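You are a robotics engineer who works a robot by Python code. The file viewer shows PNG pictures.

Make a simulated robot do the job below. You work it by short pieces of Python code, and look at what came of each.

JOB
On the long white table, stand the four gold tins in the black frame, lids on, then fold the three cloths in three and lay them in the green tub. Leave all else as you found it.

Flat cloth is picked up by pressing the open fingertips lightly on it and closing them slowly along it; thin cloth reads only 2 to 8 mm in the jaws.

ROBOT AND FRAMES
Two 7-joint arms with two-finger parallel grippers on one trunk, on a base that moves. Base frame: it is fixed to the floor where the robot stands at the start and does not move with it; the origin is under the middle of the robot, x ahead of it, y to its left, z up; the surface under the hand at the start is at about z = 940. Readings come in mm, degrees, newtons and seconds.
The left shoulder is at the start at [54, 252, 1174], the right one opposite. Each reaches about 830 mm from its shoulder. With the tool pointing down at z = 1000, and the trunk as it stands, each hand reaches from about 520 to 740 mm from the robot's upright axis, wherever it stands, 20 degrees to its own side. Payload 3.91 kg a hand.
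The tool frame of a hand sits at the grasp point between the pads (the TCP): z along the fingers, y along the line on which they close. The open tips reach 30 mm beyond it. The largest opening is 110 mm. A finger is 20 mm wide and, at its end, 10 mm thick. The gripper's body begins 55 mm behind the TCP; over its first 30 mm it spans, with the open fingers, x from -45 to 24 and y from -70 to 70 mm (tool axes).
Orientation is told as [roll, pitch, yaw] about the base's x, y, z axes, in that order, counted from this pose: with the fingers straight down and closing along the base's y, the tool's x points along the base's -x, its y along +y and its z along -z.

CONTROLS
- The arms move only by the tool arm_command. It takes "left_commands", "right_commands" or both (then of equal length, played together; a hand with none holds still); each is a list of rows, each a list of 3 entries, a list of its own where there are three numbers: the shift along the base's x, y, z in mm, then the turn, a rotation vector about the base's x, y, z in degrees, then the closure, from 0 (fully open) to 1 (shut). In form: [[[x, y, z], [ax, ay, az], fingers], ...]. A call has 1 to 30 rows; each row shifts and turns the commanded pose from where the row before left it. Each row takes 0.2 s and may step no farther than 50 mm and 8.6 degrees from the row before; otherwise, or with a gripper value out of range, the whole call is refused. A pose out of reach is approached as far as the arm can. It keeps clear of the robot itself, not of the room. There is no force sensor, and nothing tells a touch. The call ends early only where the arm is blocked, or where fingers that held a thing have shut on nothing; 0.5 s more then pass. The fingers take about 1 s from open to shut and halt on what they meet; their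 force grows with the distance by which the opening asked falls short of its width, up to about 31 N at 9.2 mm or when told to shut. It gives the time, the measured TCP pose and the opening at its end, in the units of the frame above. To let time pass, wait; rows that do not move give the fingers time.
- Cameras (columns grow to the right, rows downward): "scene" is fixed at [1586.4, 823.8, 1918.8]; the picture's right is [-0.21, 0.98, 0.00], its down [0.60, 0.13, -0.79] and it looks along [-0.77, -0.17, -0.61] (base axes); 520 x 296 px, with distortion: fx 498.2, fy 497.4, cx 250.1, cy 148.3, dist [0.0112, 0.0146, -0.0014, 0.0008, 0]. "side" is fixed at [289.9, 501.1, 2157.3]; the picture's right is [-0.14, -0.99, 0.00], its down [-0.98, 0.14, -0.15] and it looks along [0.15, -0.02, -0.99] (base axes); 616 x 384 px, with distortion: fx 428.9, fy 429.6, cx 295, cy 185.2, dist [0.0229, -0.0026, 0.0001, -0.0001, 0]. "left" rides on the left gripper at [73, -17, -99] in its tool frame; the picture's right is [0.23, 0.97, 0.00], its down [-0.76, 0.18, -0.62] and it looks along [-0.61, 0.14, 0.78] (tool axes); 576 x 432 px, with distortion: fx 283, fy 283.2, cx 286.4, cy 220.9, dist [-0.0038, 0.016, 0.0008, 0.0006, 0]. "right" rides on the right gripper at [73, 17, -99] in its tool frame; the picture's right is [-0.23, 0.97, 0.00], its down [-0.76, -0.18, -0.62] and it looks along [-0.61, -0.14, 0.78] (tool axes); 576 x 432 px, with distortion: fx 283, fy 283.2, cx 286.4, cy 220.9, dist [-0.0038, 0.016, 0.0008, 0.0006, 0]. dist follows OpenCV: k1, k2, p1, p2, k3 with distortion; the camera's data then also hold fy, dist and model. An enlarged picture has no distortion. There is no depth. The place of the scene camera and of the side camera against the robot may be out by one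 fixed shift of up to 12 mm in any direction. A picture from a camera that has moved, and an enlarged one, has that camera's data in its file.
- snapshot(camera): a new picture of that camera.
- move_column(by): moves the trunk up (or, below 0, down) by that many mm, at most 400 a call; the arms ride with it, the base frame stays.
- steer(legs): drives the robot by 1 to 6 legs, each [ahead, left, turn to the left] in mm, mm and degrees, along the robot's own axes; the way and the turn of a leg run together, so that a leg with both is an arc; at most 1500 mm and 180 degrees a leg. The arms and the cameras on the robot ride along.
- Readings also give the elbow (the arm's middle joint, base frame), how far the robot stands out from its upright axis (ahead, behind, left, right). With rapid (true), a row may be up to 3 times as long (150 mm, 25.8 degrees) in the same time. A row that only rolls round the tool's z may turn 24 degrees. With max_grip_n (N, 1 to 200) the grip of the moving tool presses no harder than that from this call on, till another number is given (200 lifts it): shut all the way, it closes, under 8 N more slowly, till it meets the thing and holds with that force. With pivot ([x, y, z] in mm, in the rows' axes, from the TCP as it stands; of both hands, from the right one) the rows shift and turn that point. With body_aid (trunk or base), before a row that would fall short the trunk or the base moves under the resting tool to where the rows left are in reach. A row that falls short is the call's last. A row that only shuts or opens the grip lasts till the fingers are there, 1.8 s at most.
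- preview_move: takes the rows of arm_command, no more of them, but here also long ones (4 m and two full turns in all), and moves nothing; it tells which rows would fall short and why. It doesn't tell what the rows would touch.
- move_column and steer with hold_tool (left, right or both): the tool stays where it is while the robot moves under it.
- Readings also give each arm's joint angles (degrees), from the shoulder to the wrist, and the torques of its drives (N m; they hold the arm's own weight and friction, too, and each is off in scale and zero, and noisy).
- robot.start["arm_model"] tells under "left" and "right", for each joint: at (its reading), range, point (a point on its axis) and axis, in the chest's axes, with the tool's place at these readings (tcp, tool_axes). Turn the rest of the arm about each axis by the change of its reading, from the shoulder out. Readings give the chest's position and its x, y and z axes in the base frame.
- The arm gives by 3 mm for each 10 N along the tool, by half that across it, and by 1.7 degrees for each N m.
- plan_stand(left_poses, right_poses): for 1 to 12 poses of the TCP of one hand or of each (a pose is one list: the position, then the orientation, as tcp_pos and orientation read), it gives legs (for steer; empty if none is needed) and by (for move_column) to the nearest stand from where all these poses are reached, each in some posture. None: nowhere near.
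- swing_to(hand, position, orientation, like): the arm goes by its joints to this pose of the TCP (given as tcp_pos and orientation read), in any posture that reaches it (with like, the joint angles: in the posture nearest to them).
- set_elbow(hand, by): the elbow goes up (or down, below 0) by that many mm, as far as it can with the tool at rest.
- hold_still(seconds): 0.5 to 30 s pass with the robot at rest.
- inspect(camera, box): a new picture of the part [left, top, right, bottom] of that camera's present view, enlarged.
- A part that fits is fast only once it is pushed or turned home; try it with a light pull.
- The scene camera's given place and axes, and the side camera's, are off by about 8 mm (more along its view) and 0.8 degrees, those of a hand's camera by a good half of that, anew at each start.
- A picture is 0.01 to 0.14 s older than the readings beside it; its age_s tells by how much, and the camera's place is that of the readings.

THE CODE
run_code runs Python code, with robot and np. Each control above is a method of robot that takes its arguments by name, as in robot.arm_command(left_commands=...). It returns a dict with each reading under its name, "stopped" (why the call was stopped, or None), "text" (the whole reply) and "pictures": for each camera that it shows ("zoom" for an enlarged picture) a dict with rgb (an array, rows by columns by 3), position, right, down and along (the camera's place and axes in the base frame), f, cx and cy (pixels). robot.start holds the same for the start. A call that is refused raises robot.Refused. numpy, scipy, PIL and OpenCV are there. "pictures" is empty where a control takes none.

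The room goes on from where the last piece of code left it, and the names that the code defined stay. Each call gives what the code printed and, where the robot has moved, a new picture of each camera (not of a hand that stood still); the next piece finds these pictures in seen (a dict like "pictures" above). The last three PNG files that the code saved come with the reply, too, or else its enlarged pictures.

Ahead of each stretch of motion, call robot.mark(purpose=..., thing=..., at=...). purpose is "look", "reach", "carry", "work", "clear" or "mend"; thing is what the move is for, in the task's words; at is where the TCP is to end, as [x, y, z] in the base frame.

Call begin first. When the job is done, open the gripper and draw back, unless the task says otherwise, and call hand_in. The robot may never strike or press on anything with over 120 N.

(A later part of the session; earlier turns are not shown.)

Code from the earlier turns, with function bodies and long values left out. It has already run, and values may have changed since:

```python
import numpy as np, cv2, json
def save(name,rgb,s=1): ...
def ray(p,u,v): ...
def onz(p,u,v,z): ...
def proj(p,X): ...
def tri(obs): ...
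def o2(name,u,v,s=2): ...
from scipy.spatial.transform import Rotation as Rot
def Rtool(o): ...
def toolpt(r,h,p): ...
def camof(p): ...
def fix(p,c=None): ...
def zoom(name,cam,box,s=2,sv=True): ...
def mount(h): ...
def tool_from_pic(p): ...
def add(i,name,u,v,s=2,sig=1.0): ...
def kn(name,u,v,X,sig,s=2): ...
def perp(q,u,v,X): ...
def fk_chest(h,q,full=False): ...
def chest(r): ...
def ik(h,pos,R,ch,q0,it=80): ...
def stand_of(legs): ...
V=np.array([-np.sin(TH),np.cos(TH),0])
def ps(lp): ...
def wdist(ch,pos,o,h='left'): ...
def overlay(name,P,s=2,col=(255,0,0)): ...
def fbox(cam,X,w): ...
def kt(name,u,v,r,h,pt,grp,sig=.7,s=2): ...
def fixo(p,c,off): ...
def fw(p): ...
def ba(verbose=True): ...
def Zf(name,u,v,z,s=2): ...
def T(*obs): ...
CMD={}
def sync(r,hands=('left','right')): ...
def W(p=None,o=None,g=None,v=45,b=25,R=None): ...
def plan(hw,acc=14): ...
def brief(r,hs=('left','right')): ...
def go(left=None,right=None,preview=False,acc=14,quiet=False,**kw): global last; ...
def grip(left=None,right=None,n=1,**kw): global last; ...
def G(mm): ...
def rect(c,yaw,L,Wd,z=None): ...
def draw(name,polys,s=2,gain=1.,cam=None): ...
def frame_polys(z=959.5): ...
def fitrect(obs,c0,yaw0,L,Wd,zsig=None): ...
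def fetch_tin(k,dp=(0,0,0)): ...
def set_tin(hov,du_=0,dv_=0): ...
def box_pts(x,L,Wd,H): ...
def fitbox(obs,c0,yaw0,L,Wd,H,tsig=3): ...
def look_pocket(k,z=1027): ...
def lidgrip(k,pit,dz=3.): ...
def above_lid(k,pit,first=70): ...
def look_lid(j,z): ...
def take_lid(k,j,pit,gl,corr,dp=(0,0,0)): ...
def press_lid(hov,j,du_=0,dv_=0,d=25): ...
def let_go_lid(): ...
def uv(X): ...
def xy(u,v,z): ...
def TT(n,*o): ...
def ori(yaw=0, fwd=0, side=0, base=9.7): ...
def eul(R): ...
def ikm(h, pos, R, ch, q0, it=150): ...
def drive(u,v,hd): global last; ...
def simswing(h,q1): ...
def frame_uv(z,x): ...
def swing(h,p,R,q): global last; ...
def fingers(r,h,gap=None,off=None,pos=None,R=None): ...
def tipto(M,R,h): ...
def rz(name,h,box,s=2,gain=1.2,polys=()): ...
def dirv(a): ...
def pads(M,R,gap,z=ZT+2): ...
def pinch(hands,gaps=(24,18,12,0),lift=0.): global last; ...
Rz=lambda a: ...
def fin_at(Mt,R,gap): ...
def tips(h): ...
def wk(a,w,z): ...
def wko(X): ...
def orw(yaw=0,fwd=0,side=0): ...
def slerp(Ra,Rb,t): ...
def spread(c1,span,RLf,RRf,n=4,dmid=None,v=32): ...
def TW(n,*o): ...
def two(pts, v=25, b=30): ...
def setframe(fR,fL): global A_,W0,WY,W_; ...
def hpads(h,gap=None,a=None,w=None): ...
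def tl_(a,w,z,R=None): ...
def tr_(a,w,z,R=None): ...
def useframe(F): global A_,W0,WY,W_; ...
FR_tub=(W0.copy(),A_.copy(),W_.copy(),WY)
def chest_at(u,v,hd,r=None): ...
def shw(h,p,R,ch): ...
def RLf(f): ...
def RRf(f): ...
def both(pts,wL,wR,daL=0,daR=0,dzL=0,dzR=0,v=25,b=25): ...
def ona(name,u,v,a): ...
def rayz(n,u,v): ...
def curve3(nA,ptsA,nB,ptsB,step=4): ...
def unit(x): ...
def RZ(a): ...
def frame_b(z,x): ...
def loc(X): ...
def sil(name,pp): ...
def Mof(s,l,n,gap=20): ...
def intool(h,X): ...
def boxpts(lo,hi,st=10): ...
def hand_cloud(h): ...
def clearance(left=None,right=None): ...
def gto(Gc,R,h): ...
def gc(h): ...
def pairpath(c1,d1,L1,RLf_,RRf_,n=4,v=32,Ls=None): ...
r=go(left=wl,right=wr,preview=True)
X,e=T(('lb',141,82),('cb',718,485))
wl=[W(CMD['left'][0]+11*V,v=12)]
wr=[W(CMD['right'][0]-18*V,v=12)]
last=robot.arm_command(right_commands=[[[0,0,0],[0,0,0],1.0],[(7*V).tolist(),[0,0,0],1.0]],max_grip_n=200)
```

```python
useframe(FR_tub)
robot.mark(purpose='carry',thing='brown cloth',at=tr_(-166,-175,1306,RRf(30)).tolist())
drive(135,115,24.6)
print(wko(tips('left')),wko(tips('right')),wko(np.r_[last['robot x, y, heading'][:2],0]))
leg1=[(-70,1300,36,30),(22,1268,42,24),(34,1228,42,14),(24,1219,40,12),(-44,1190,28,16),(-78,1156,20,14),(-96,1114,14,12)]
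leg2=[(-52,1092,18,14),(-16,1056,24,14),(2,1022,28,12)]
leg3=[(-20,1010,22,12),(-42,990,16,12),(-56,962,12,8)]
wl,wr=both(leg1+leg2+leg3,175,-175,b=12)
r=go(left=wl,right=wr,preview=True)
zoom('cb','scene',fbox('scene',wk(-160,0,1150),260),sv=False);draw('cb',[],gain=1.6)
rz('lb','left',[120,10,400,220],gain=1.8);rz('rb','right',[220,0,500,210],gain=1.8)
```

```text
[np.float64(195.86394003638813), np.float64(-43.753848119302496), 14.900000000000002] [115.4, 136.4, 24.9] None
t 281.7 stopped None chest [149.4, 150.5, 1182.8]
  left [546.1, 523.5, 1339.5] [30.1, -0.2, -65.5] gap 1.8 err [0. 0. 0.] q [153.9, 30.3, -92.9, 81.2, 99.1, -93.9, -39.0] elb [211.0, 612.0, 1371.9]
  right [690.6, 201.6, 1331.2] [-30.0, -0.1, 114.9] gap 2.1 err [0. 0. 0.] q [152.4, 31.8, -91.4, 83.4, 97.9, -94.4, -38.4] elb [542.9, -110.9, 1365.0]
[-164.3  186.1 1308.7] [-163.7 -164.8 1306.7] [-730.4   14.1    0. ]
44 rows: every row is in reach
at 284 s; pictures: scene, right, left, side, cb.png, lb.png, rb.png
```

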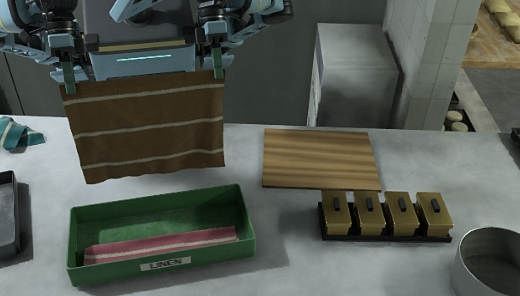

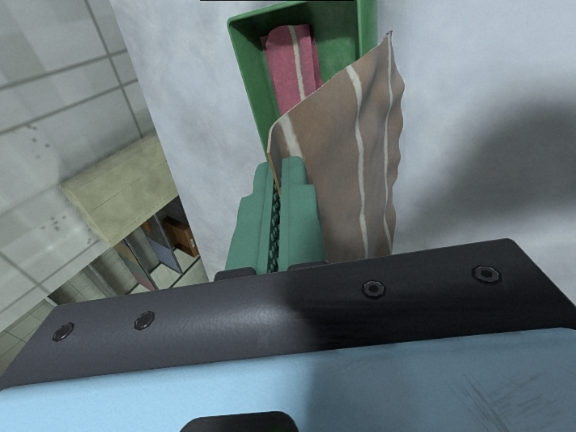

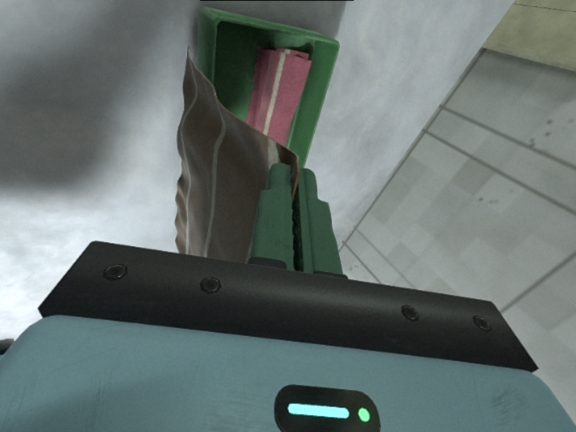

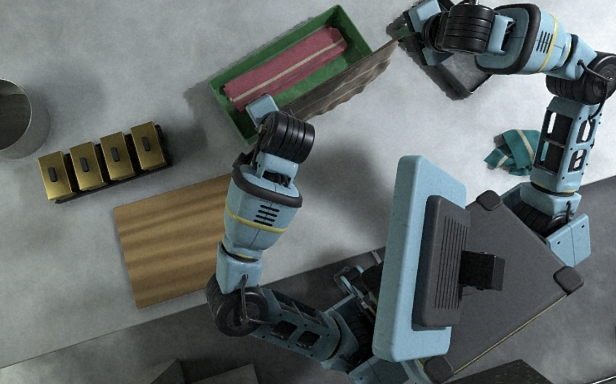

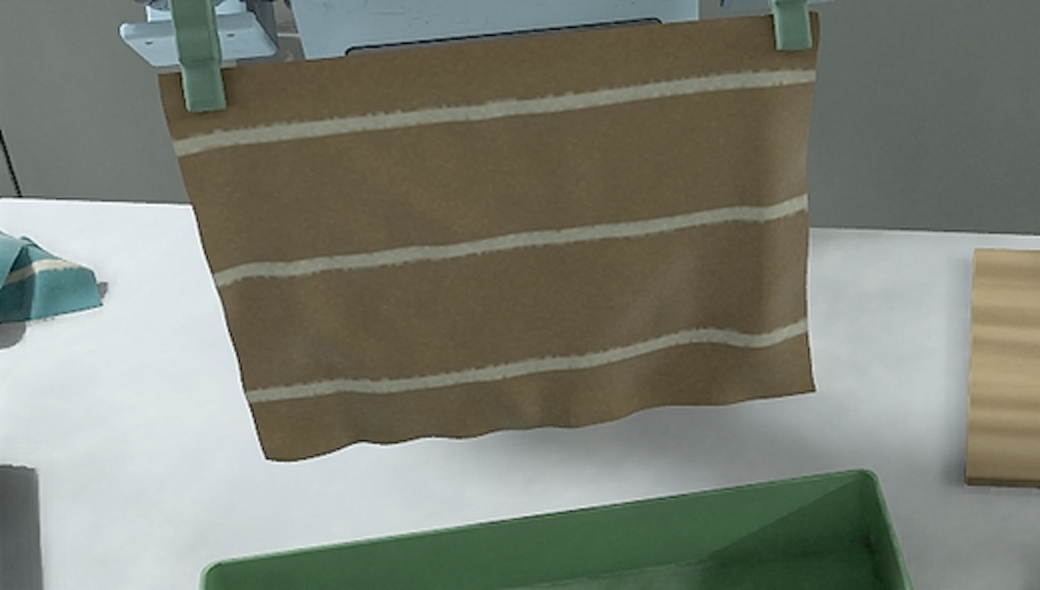

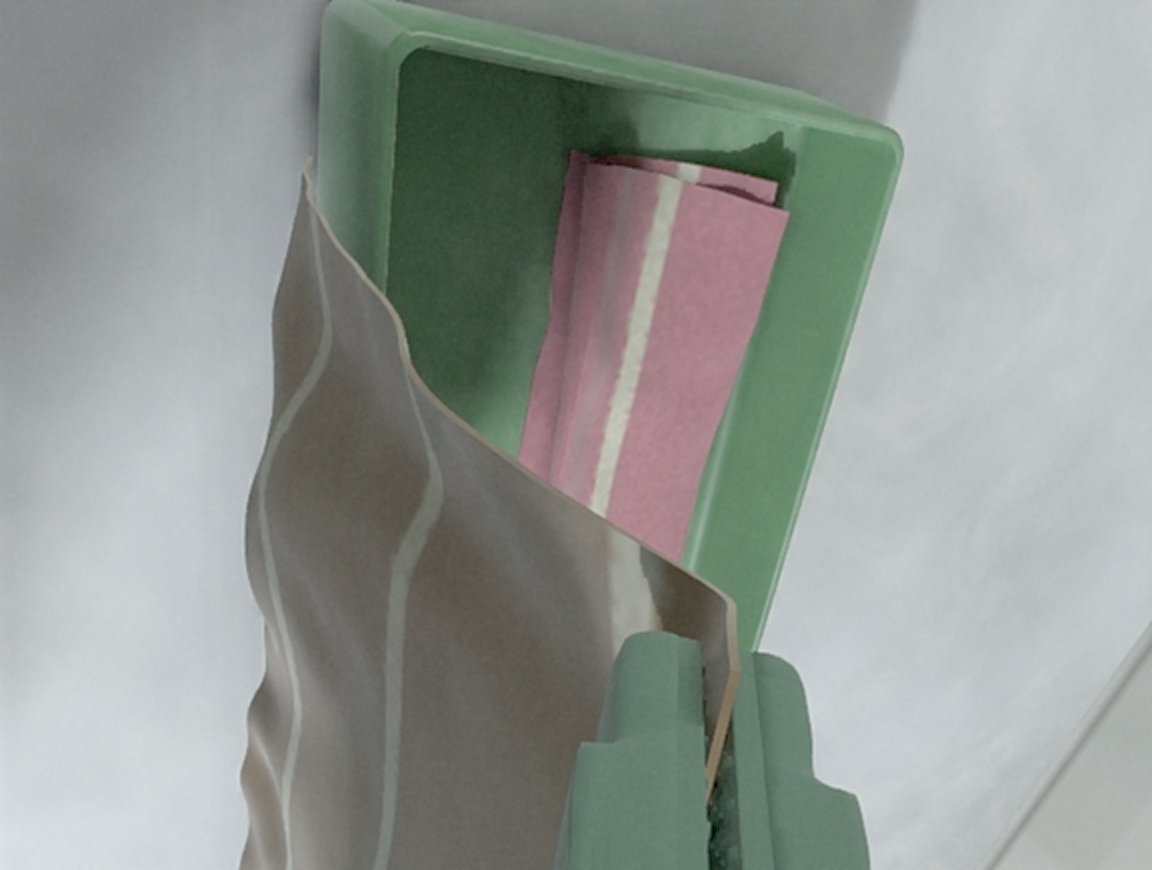

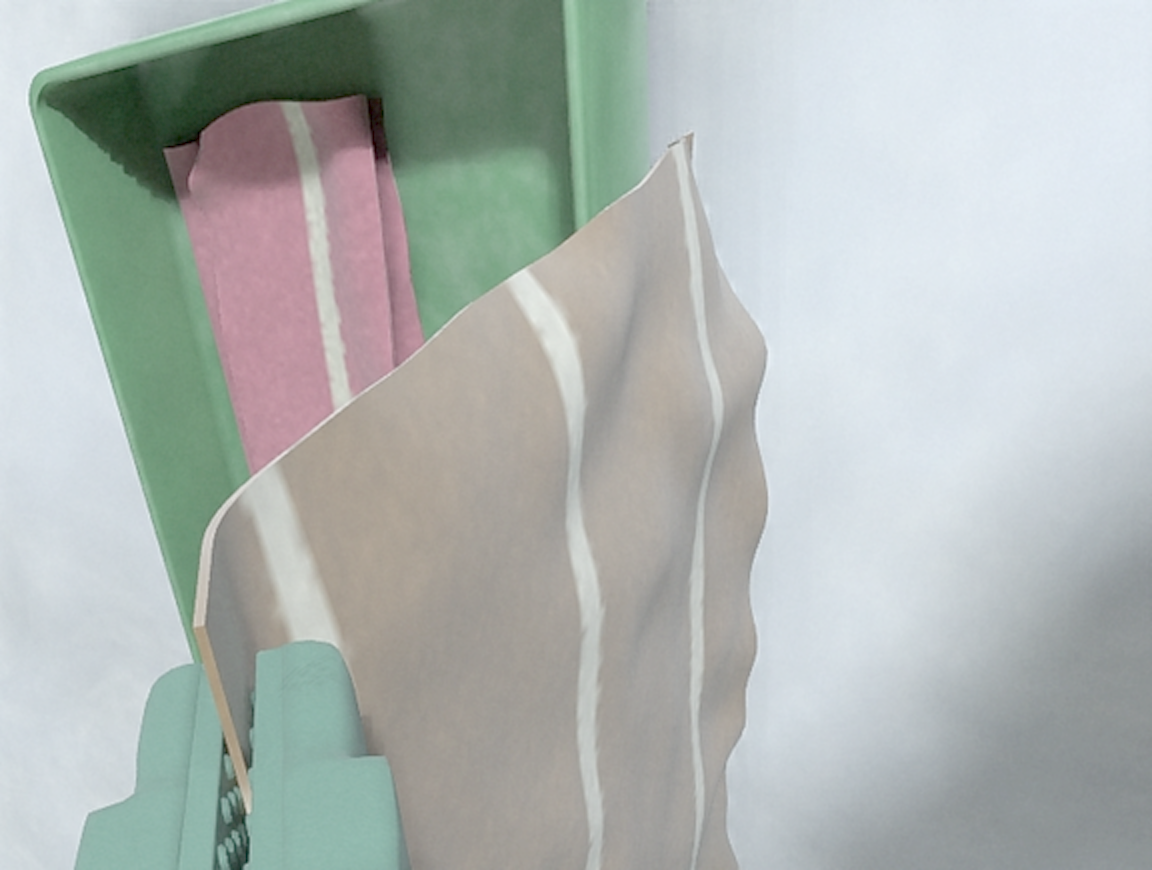

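```python
for n,o in[('lowL',[('cb',815,391),('lb',309,158)]),('lowR',[('cb',266,458),('rb',692,134)]),('topR',[('cb',159,75),('rb',199,625)]),('topL',[('cb',817,13),('lb',734,672)])]:
    X,e=T(*o);print(n,wko(X).round(1),e)
zoom('sb','side',fbox('side',wk(20,0,950),200),sv=False);draw('sb',[],gain=1.4)
zoom('cb2','scene',fbox('scene',wk(20,0,950),200),sv=False);draw('cb2',[],gain=1.4)
print(ona('cb',540,428,-158),ona('cb',400,443,-158),ona('cb',680,405,-165))
```

```text
lowL [-139.9  191.9 1052.2] [1.6, 1.6]
lowR [-149.7 -178.3 1049.8] [1.4, 1.4]
topR [-175.9 -188.8 1327.5] [1.7, 1.7]
topL [-173.8  202.8 1327.6] [0.6, 0.6]
[-158.     2.  1037.4] [-158.   -91.3 1040.8] [-165.    99.  1035.3]
at 285 s; pictures: sb.png, cb2.png
```

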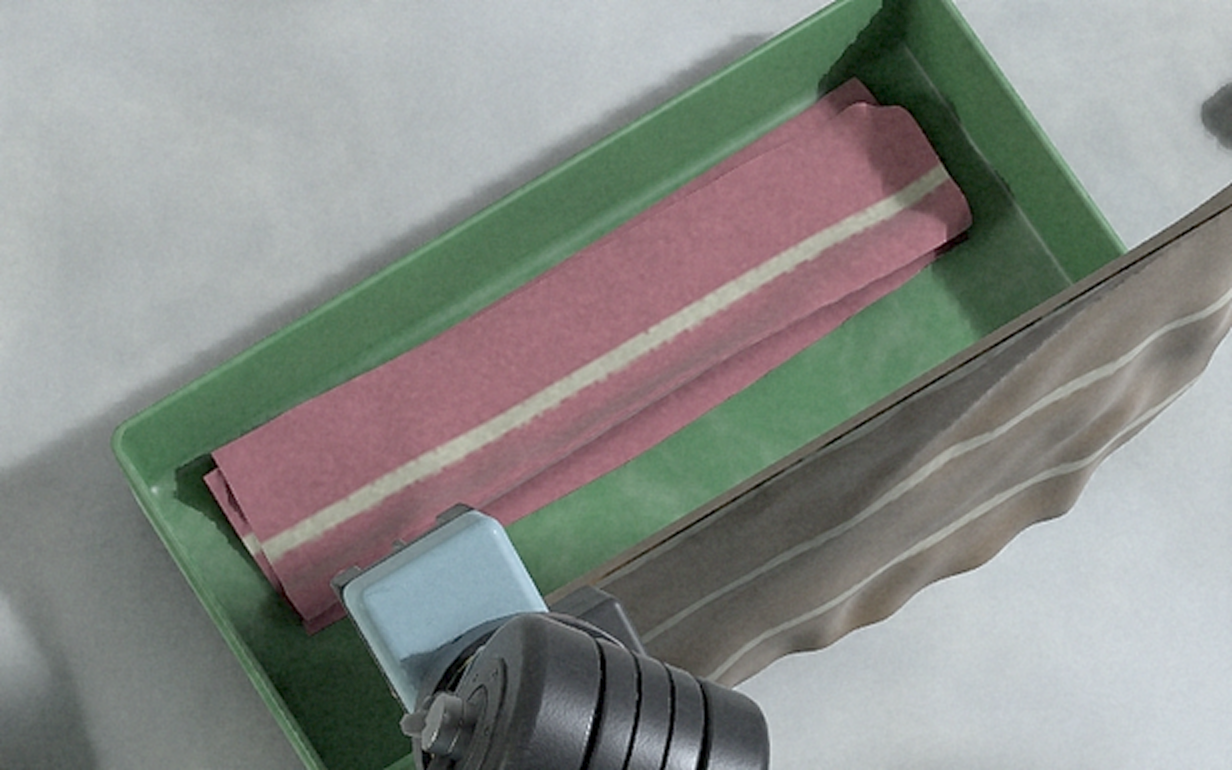

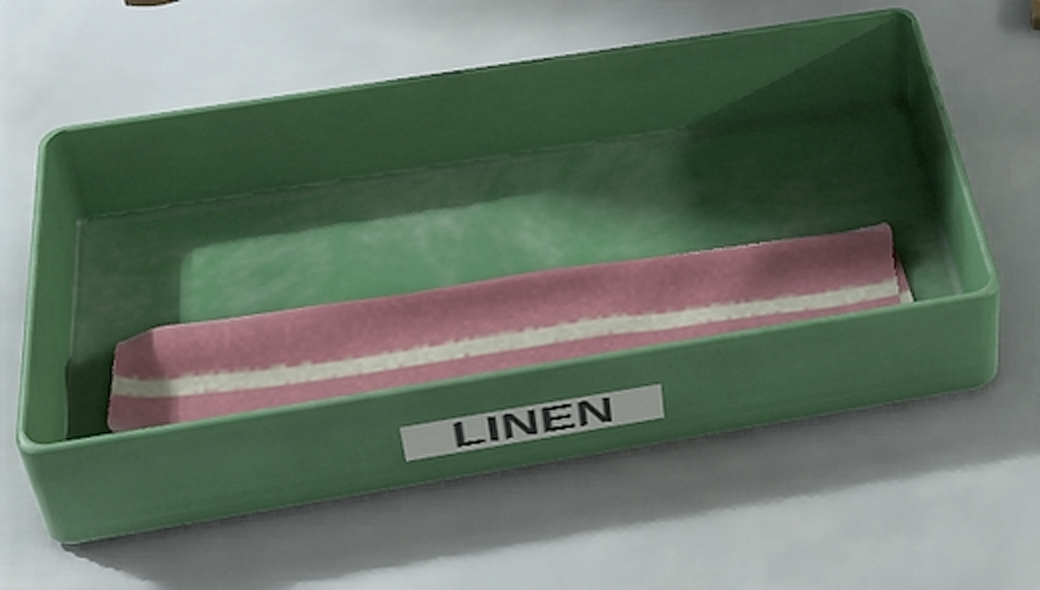

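```python
def c3w(nA,pa,nB,pb):
    import io,contextlib
    with contextlib.redirect_stdout(io.StringIO()): o=curve3(nA,pa,nB,pb)
    print([[wko(y).round().tolist() for y in x] for x in o]);return o
c3w('cb2',[(118,343),(165,325),(300,307),(450,282),(600,260),(750,243),(888,224)],'sb',[(970,222),(930,250),(860,288),(780,330),(700,372),(600,430),(500,492),(400,560),(305,622)])
c3w('cb2',[(120,385),(300,370),(450,345),(600,323),(750,312),(890,288)],'sb',[(942,173),(860,218),(760,277),(660,335),(560,392),(460,448),(360,503),(268,553)])
```

```text
[[[-3.0, -192.0, 952.0]], [[-6.0, -170.0, 957.0]], [[-4.0, -105.0, 957.0]], [[-1.0, -32.0, 961.0]], [[-0.0, 42.0, 961.0]], [[-1.0, 118.0, 955.0]], [[-3.0, 189.0, 952.0]]]
[[[25.0, -192.0, 954.0]], [[29.0, -108.0, 948.0]], [[29.0, -36.0, 950.0]], [[31.0, 38.0, 950.0]], [[35.0, 112.0, 945.0]], [[37.0, 183.0, 948.0]]]
at 285 s; pictures: none, as the robot has not moved
```

```python
leg1=[(-70,1302,35,30),(12,1278,40,22),(26,1240,40,14),(16,1225,38,12),(-52,1193,27,16),(-84,1158,20,14),(-98,1117,15,12)]
wl,wr=both(leg1,178,-172,b=12)
robot.mark(purpose='work',thing='brown cloth',at=wr[-1]['p'].tolist())
go(left=wl,right=wr)
def lookt(box_l=[200,0,576,282],box_r=[0,0,376,282]):
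    zoom('sb','side',fbox('side',wk(0,0,970),210),sv=False);draw('sb',[],gain=1.5)
    zoom('cb','scene',fbox('scene',wk(-30,0,1000),220),sv=False);draw('cb',[],gain=1.6)
    rz('lb','left',box_l,gain=1.8);rz('rb','right',box_r,gain=1.8)
lookt([180,0,480,225],[100,0,400,225]);draw('cb',[],gain=1.6)
```

```text
24 rows
t 290.7 stopped None chest [150.3, 150.6, 1181.4]
  left [617.3, 546.3, 1149.3] [14.9, 0.1, -65.7] gap 1.8 err [ 0.9 -0.4 -1.5] q [135.3, 25.2, -99.3, 72.4, 98.2, -86.3, -43.9] elb [280.0, 614.0, 1287.9]
  right [760.1, 225.5, 1143.2] [-14.9, 0.0, 114.6] gap 2.1 err [ 0.3 -0.  -1.3] q [134.1, 28.5, -97.9, 74.9, 96.6, -86.7, -44.3] elb [588.1, -71.9, 1279.9]
at 291 s; pictures: scene, right, left, side, lb.png, rb.png, cb.png
```

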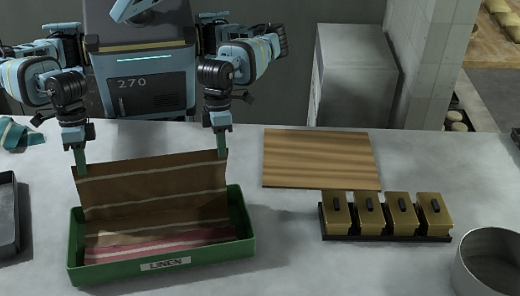

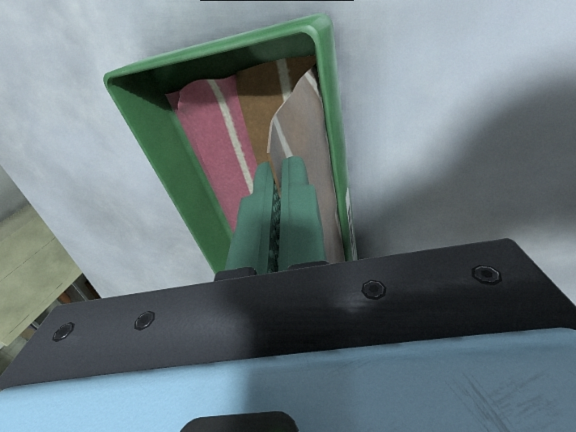

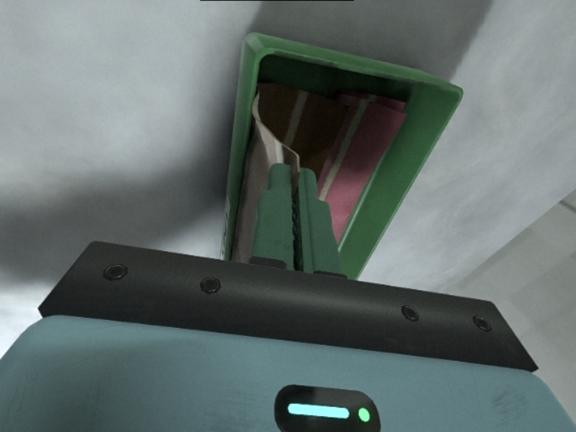

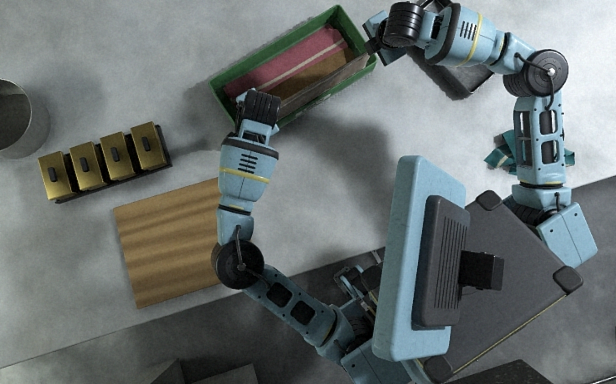

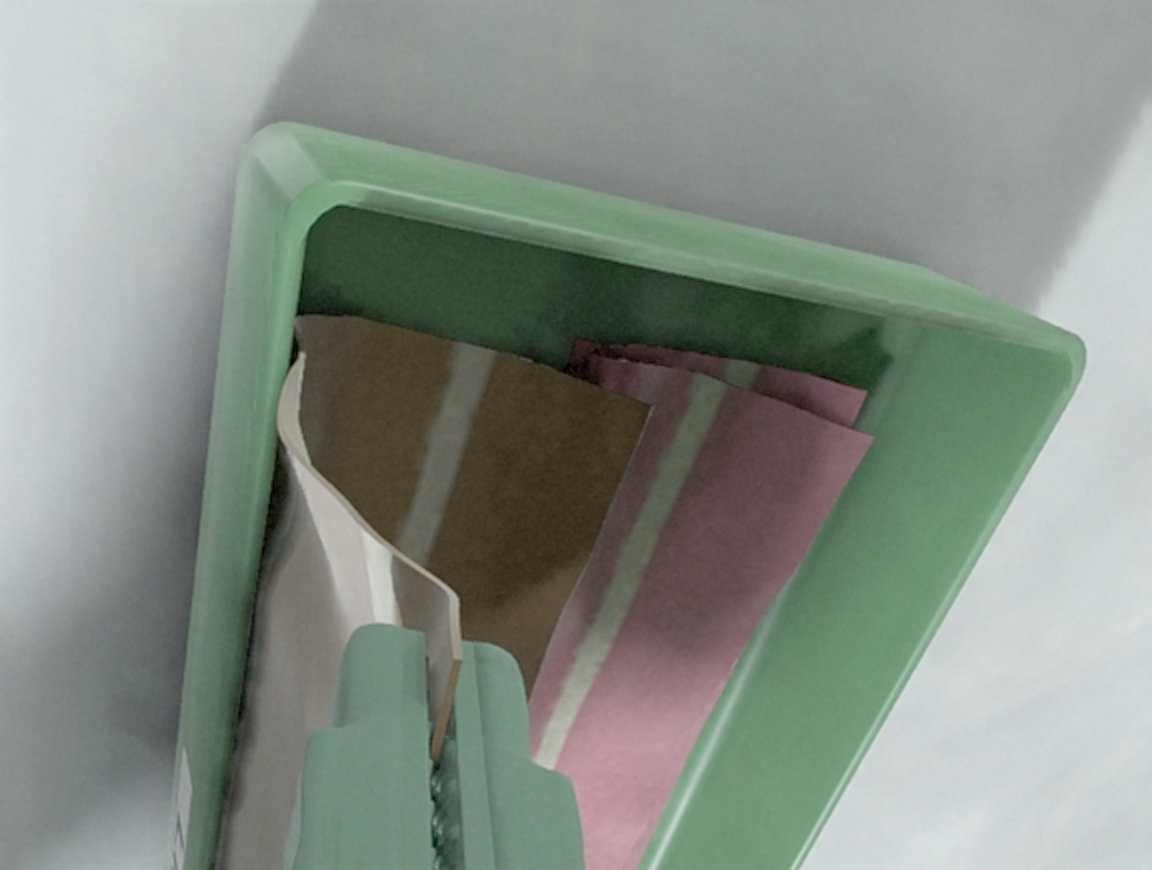

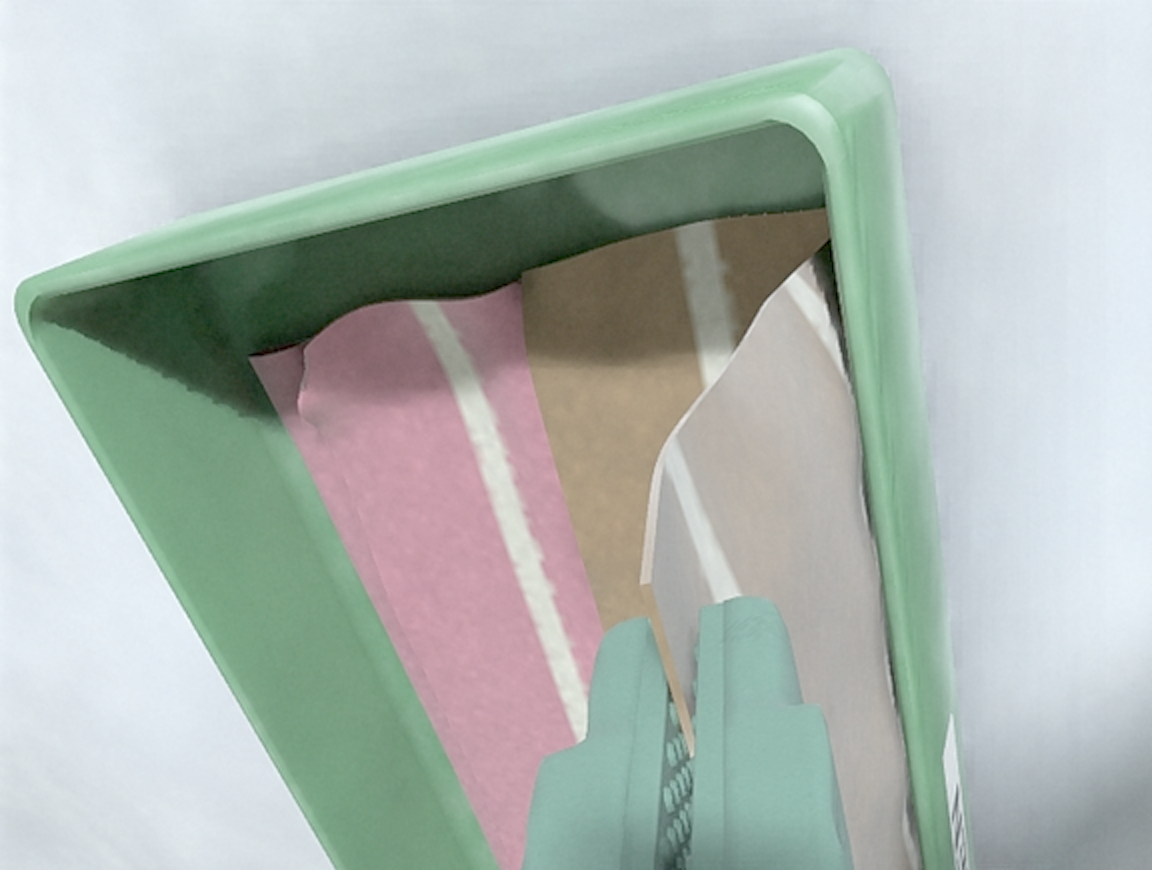

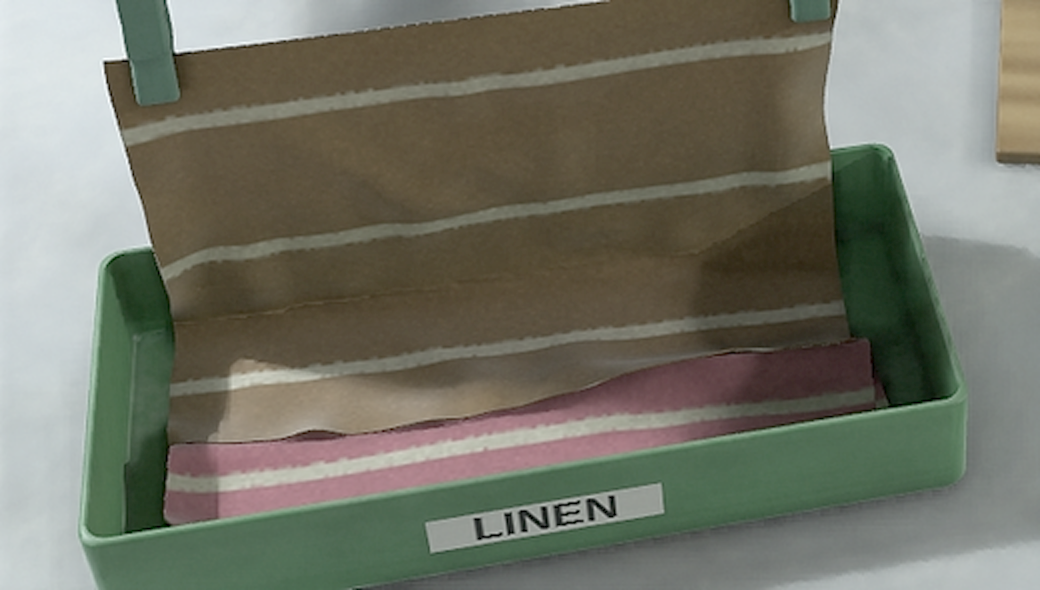

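```python
for n,o in[('hemL',[('cb',851,340),('lb',651,406)]),('hemR',[('cb',168,443),('rb',523,272)]),('strL',[('cb',842,307),('lb',476,345)]),('strR',[('cb',171,388),('rb',695,224)]),('bendL',[('cb',836,250),('lb',298,318)])]:
    X,e=T(*o);print(n,wko(X).round(1),e)
draw('sb',[],gain=1.5)
```

```text
hemL [ 10.  179.6 966. ] [0.6, 0.6]
hemR [  -8.9 -195.6  949.2] [0.6, 0.6]
strL [-36.  182.7 945.3] [0.3, 0.3]
strR [ -55.3 -196.9  943.1] [0.9, 0.9]
bendL [-84.5 185.1 945.3] [3.0, 3.0]
at 291 s; pictures: sb.png
```

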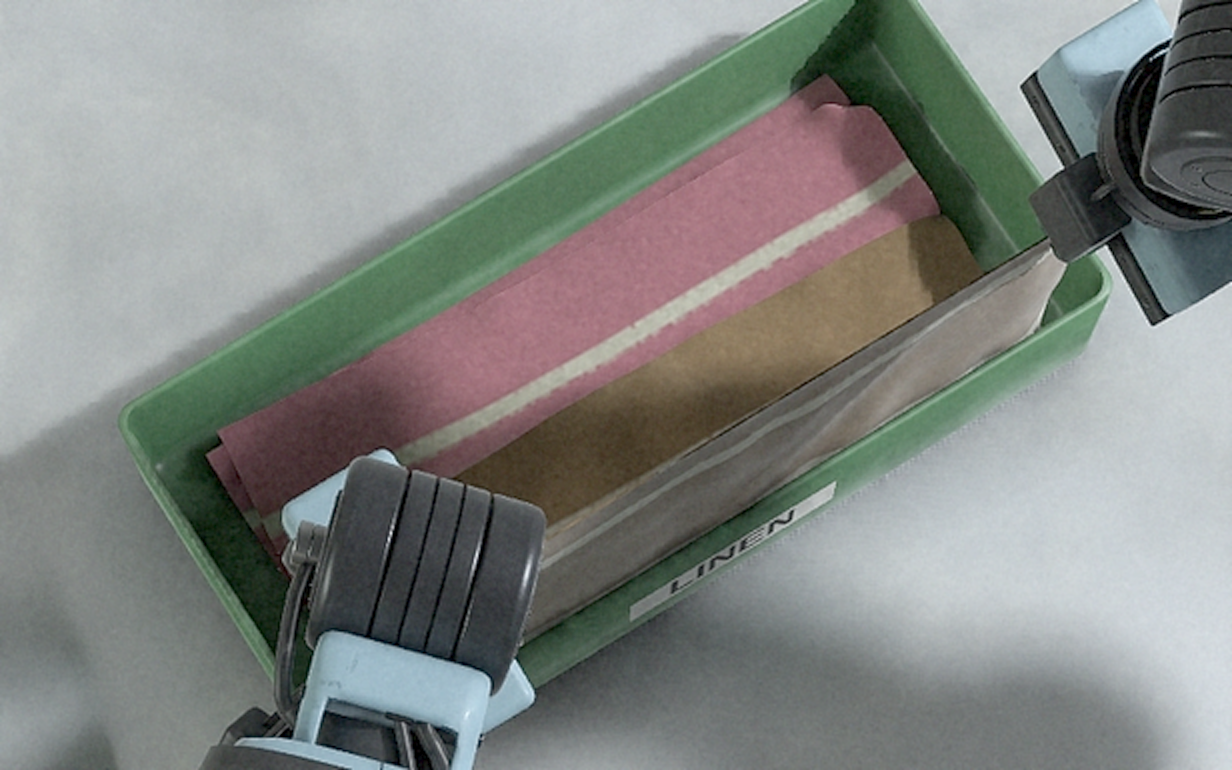

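```python
def skew(pts,wL,wR,v=25,b=12):
    # (aL,aR,z,tilt,v)
    return two([(q[0],wL,q[2],RLf(q[3]),q[1],wR,q[2],RRf(q[3]),q[4]) for q in pts],v=v,b=b)
wl,wr=skew([(-46,-56,1096,18,14),(-11,-24,1062,23,14),(5,-9,1026,26,12)],176,-174)
robot.mark(purpose='work',thing='brown cloth',at=wr[-1]['p'].tolist())
go(left=wl,right=wr)
lookt([60,0,460,300],[120,0,520,300]);draw('sb',[],gain=1.6)
```

```text
11 rows
t 293.6 stopped None chest [149.9, 150.4, 1183.0]
  left [706.7, 584.9, 1057.5] [25.9, -0.1, -65.6] gap 1.8 err [ 0.7 -0.6 -0.3] q [123.6, 17.5, -102.6, 55.4, 87.6, -67.8, -50.1] elb [323.9, 587.2, 1230.0]
  right [837.3, 258.6, 1051.1] [-25.8, -0.1, 114.9] gap 2.1 err [ 0.6  0.  -0.4] q [123.3, 23.8, -101.5, 64.2, 84.8, -68.0, -47.6] elb [600.1, -39.1, 1227.1]
at 294 s; pictures: scene, right, left, side, lb.png, rb.png, sb.png
```

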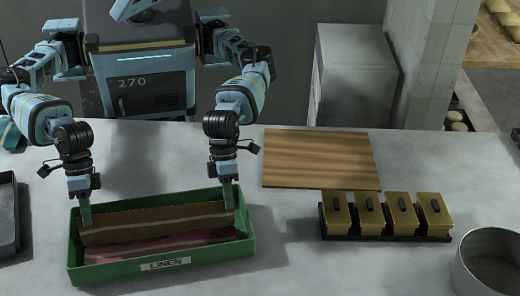

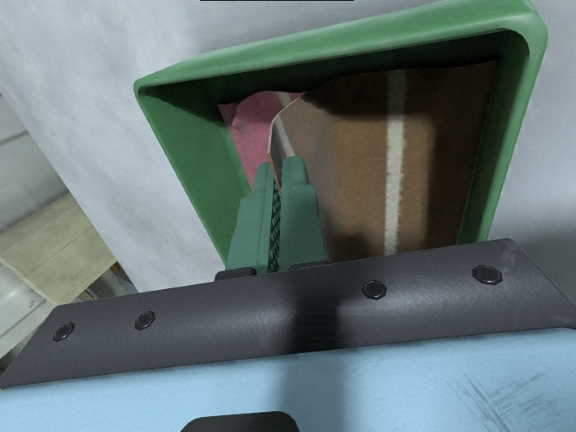

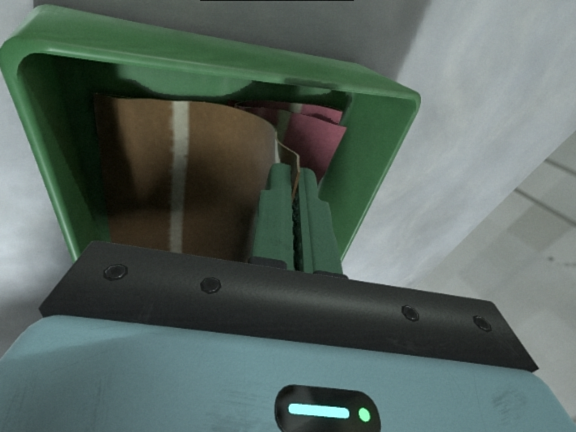

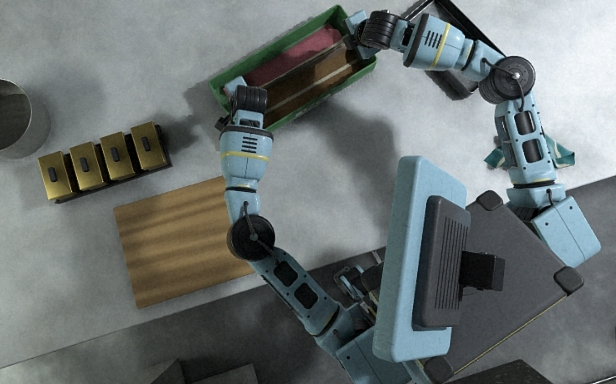

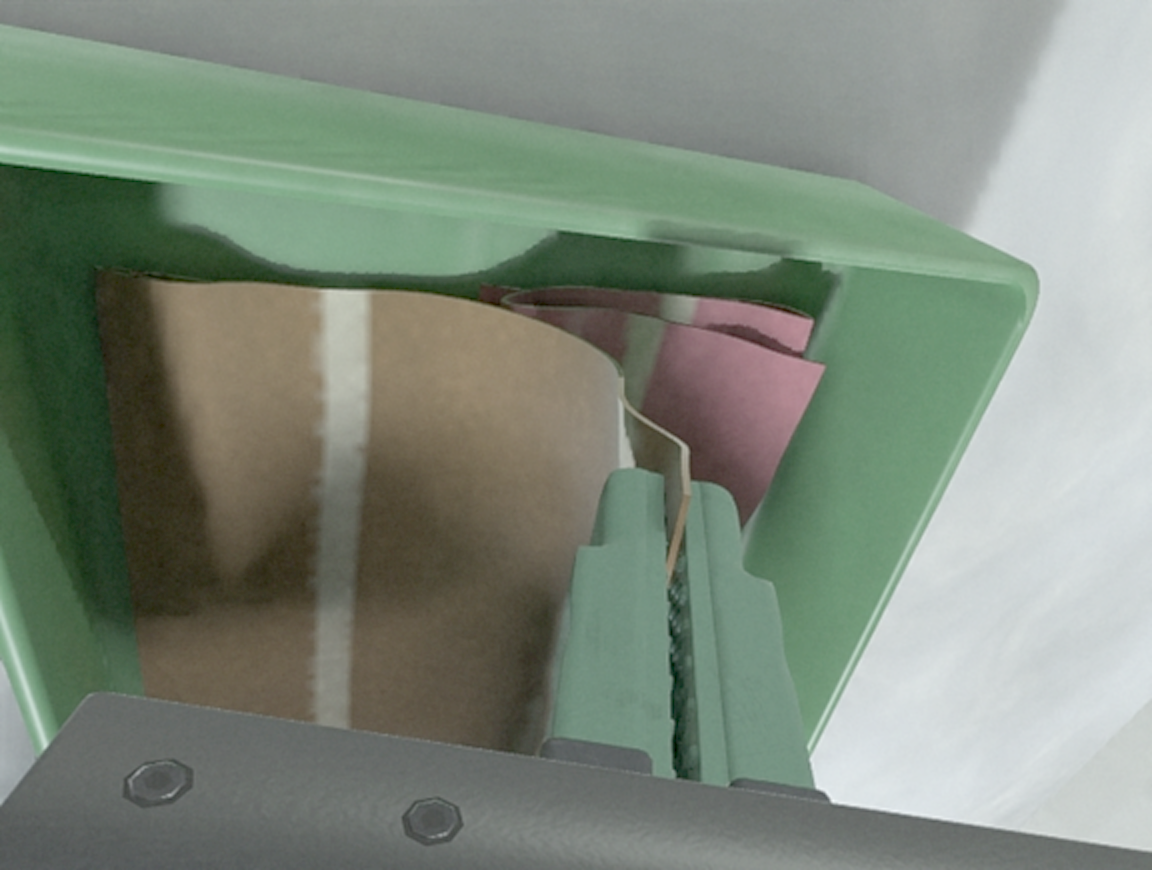

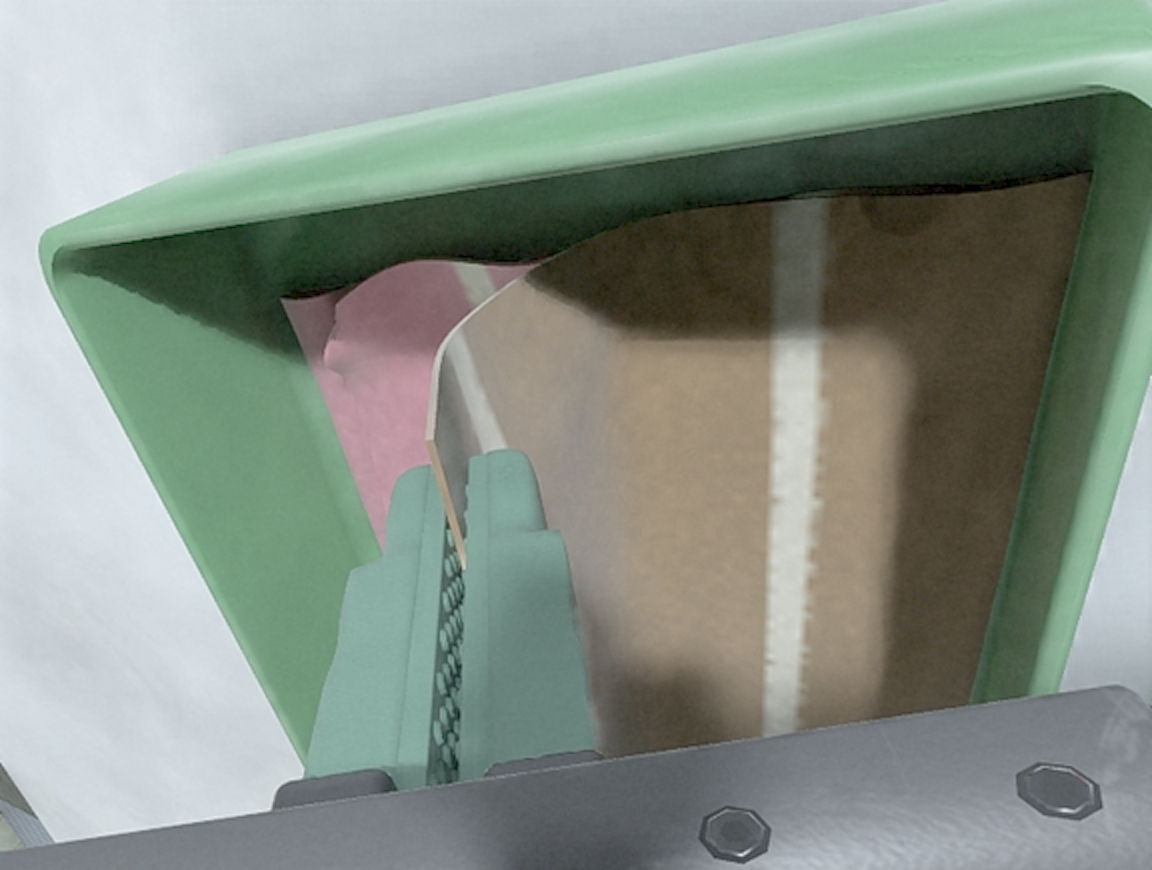

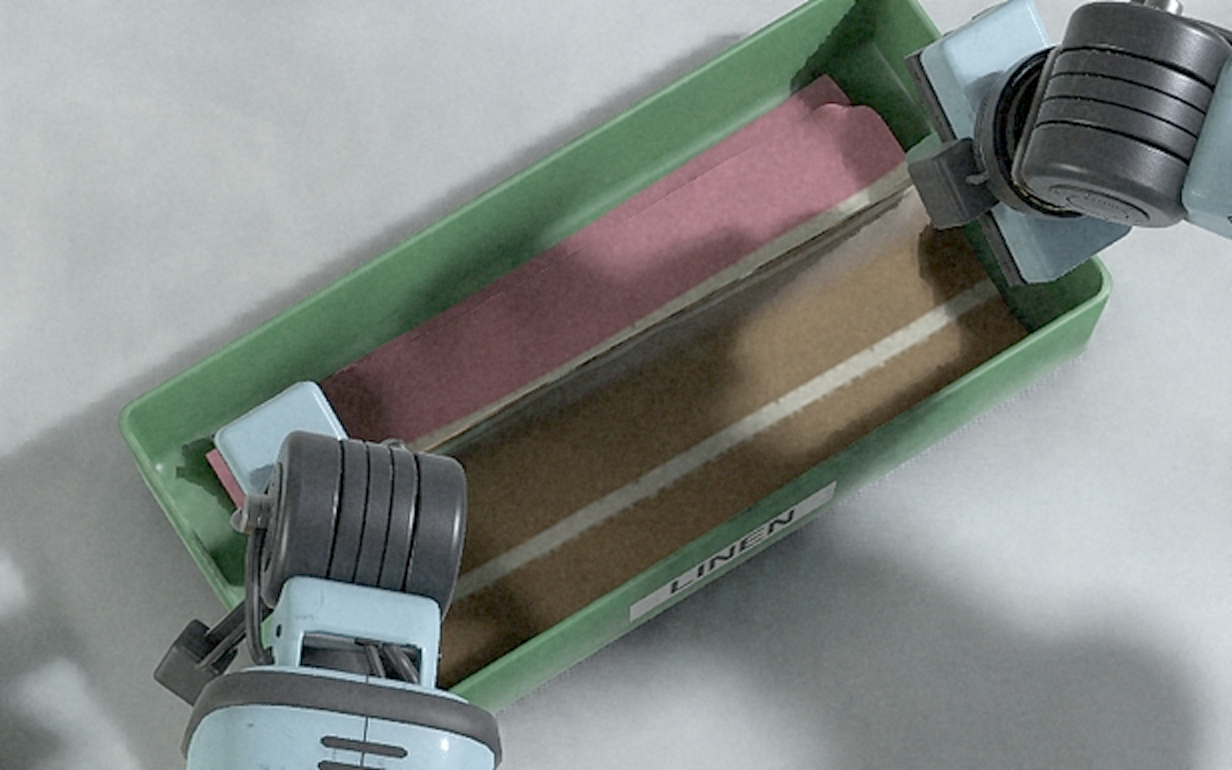

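```python
for n,u,v,z in[('lb',97,268,947),('lb',345,292,949),('lb',145,690,947),('rb',1092,173,947),('rb',803,200,947),('sb',990,288,947),('sb',730,437,949),('sb',465,587,949)]:
    print(n,u,v,wko(Zf(n,u,v,z)).round(1))
X,e=T(('sb',993,286),('rb',803,200));print(wko(X),e)
```

```text
lb 97 268 [-83.3 186.7 947. ]
lb 345 292 [-38.2 186.4 949. ]
lb 145 690 [-90.2  75.2 947. ]
rb 1092 173 [ -98.7 -196.9  947. ]
rb 803 200 [ -51.6 -198.2  947. ]
sb 990 288 [ -51.  -193.3  947. ]
sb 730 437 [-47.7 -36.9 949. ]
sb 465 587 [-43. 118. 949.]
[ -50.3 -196.9  942.7] [0.7, 0.7]
at 294 s; pictures: none, as the robot has not moved
```

```python
wl,wr=skew([(-20,-31,1015,22,13),(-43,-52,993,15,12),(-56,-64,972,10,10),(-61,-67,955,9,7)],176,-174)
robot.mark(purpose='work',thing='brown cloth',at=wr[-1]['p'].tolist())
go(left=wl,right=wr)
lookt([140,40,540,340],[30,30,430,330]);draw('sb',[],gain=1.6)
```

```text
11 rows
t 296.4 stopped None chest [150.2, 150.6, 1182.9]
  left [654.5, 560.8, 988.9] [9.3, 0.1, -65.4] gap 1.8 err [ 0.9 -0.7 -0.5] q [118.2, 19.0, -101.1, 58.8, 93.2, -77.6, -50.2] elb [323.0, 595.1, 1200.0]
  right [792.7, 238.2, 982.9] [-8.8, -0.2, 114.7] gap 2.1 err [ 1.1  0.3 -0.2] q [117.4, 23.5, -100.1, 63.2, 92.1, -77.6, -50.3] elb [602.9, -34.8, 1196.1]
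at 297 s; pictures: scene, right, left, side, lb.png, rb.png, sb.png
```

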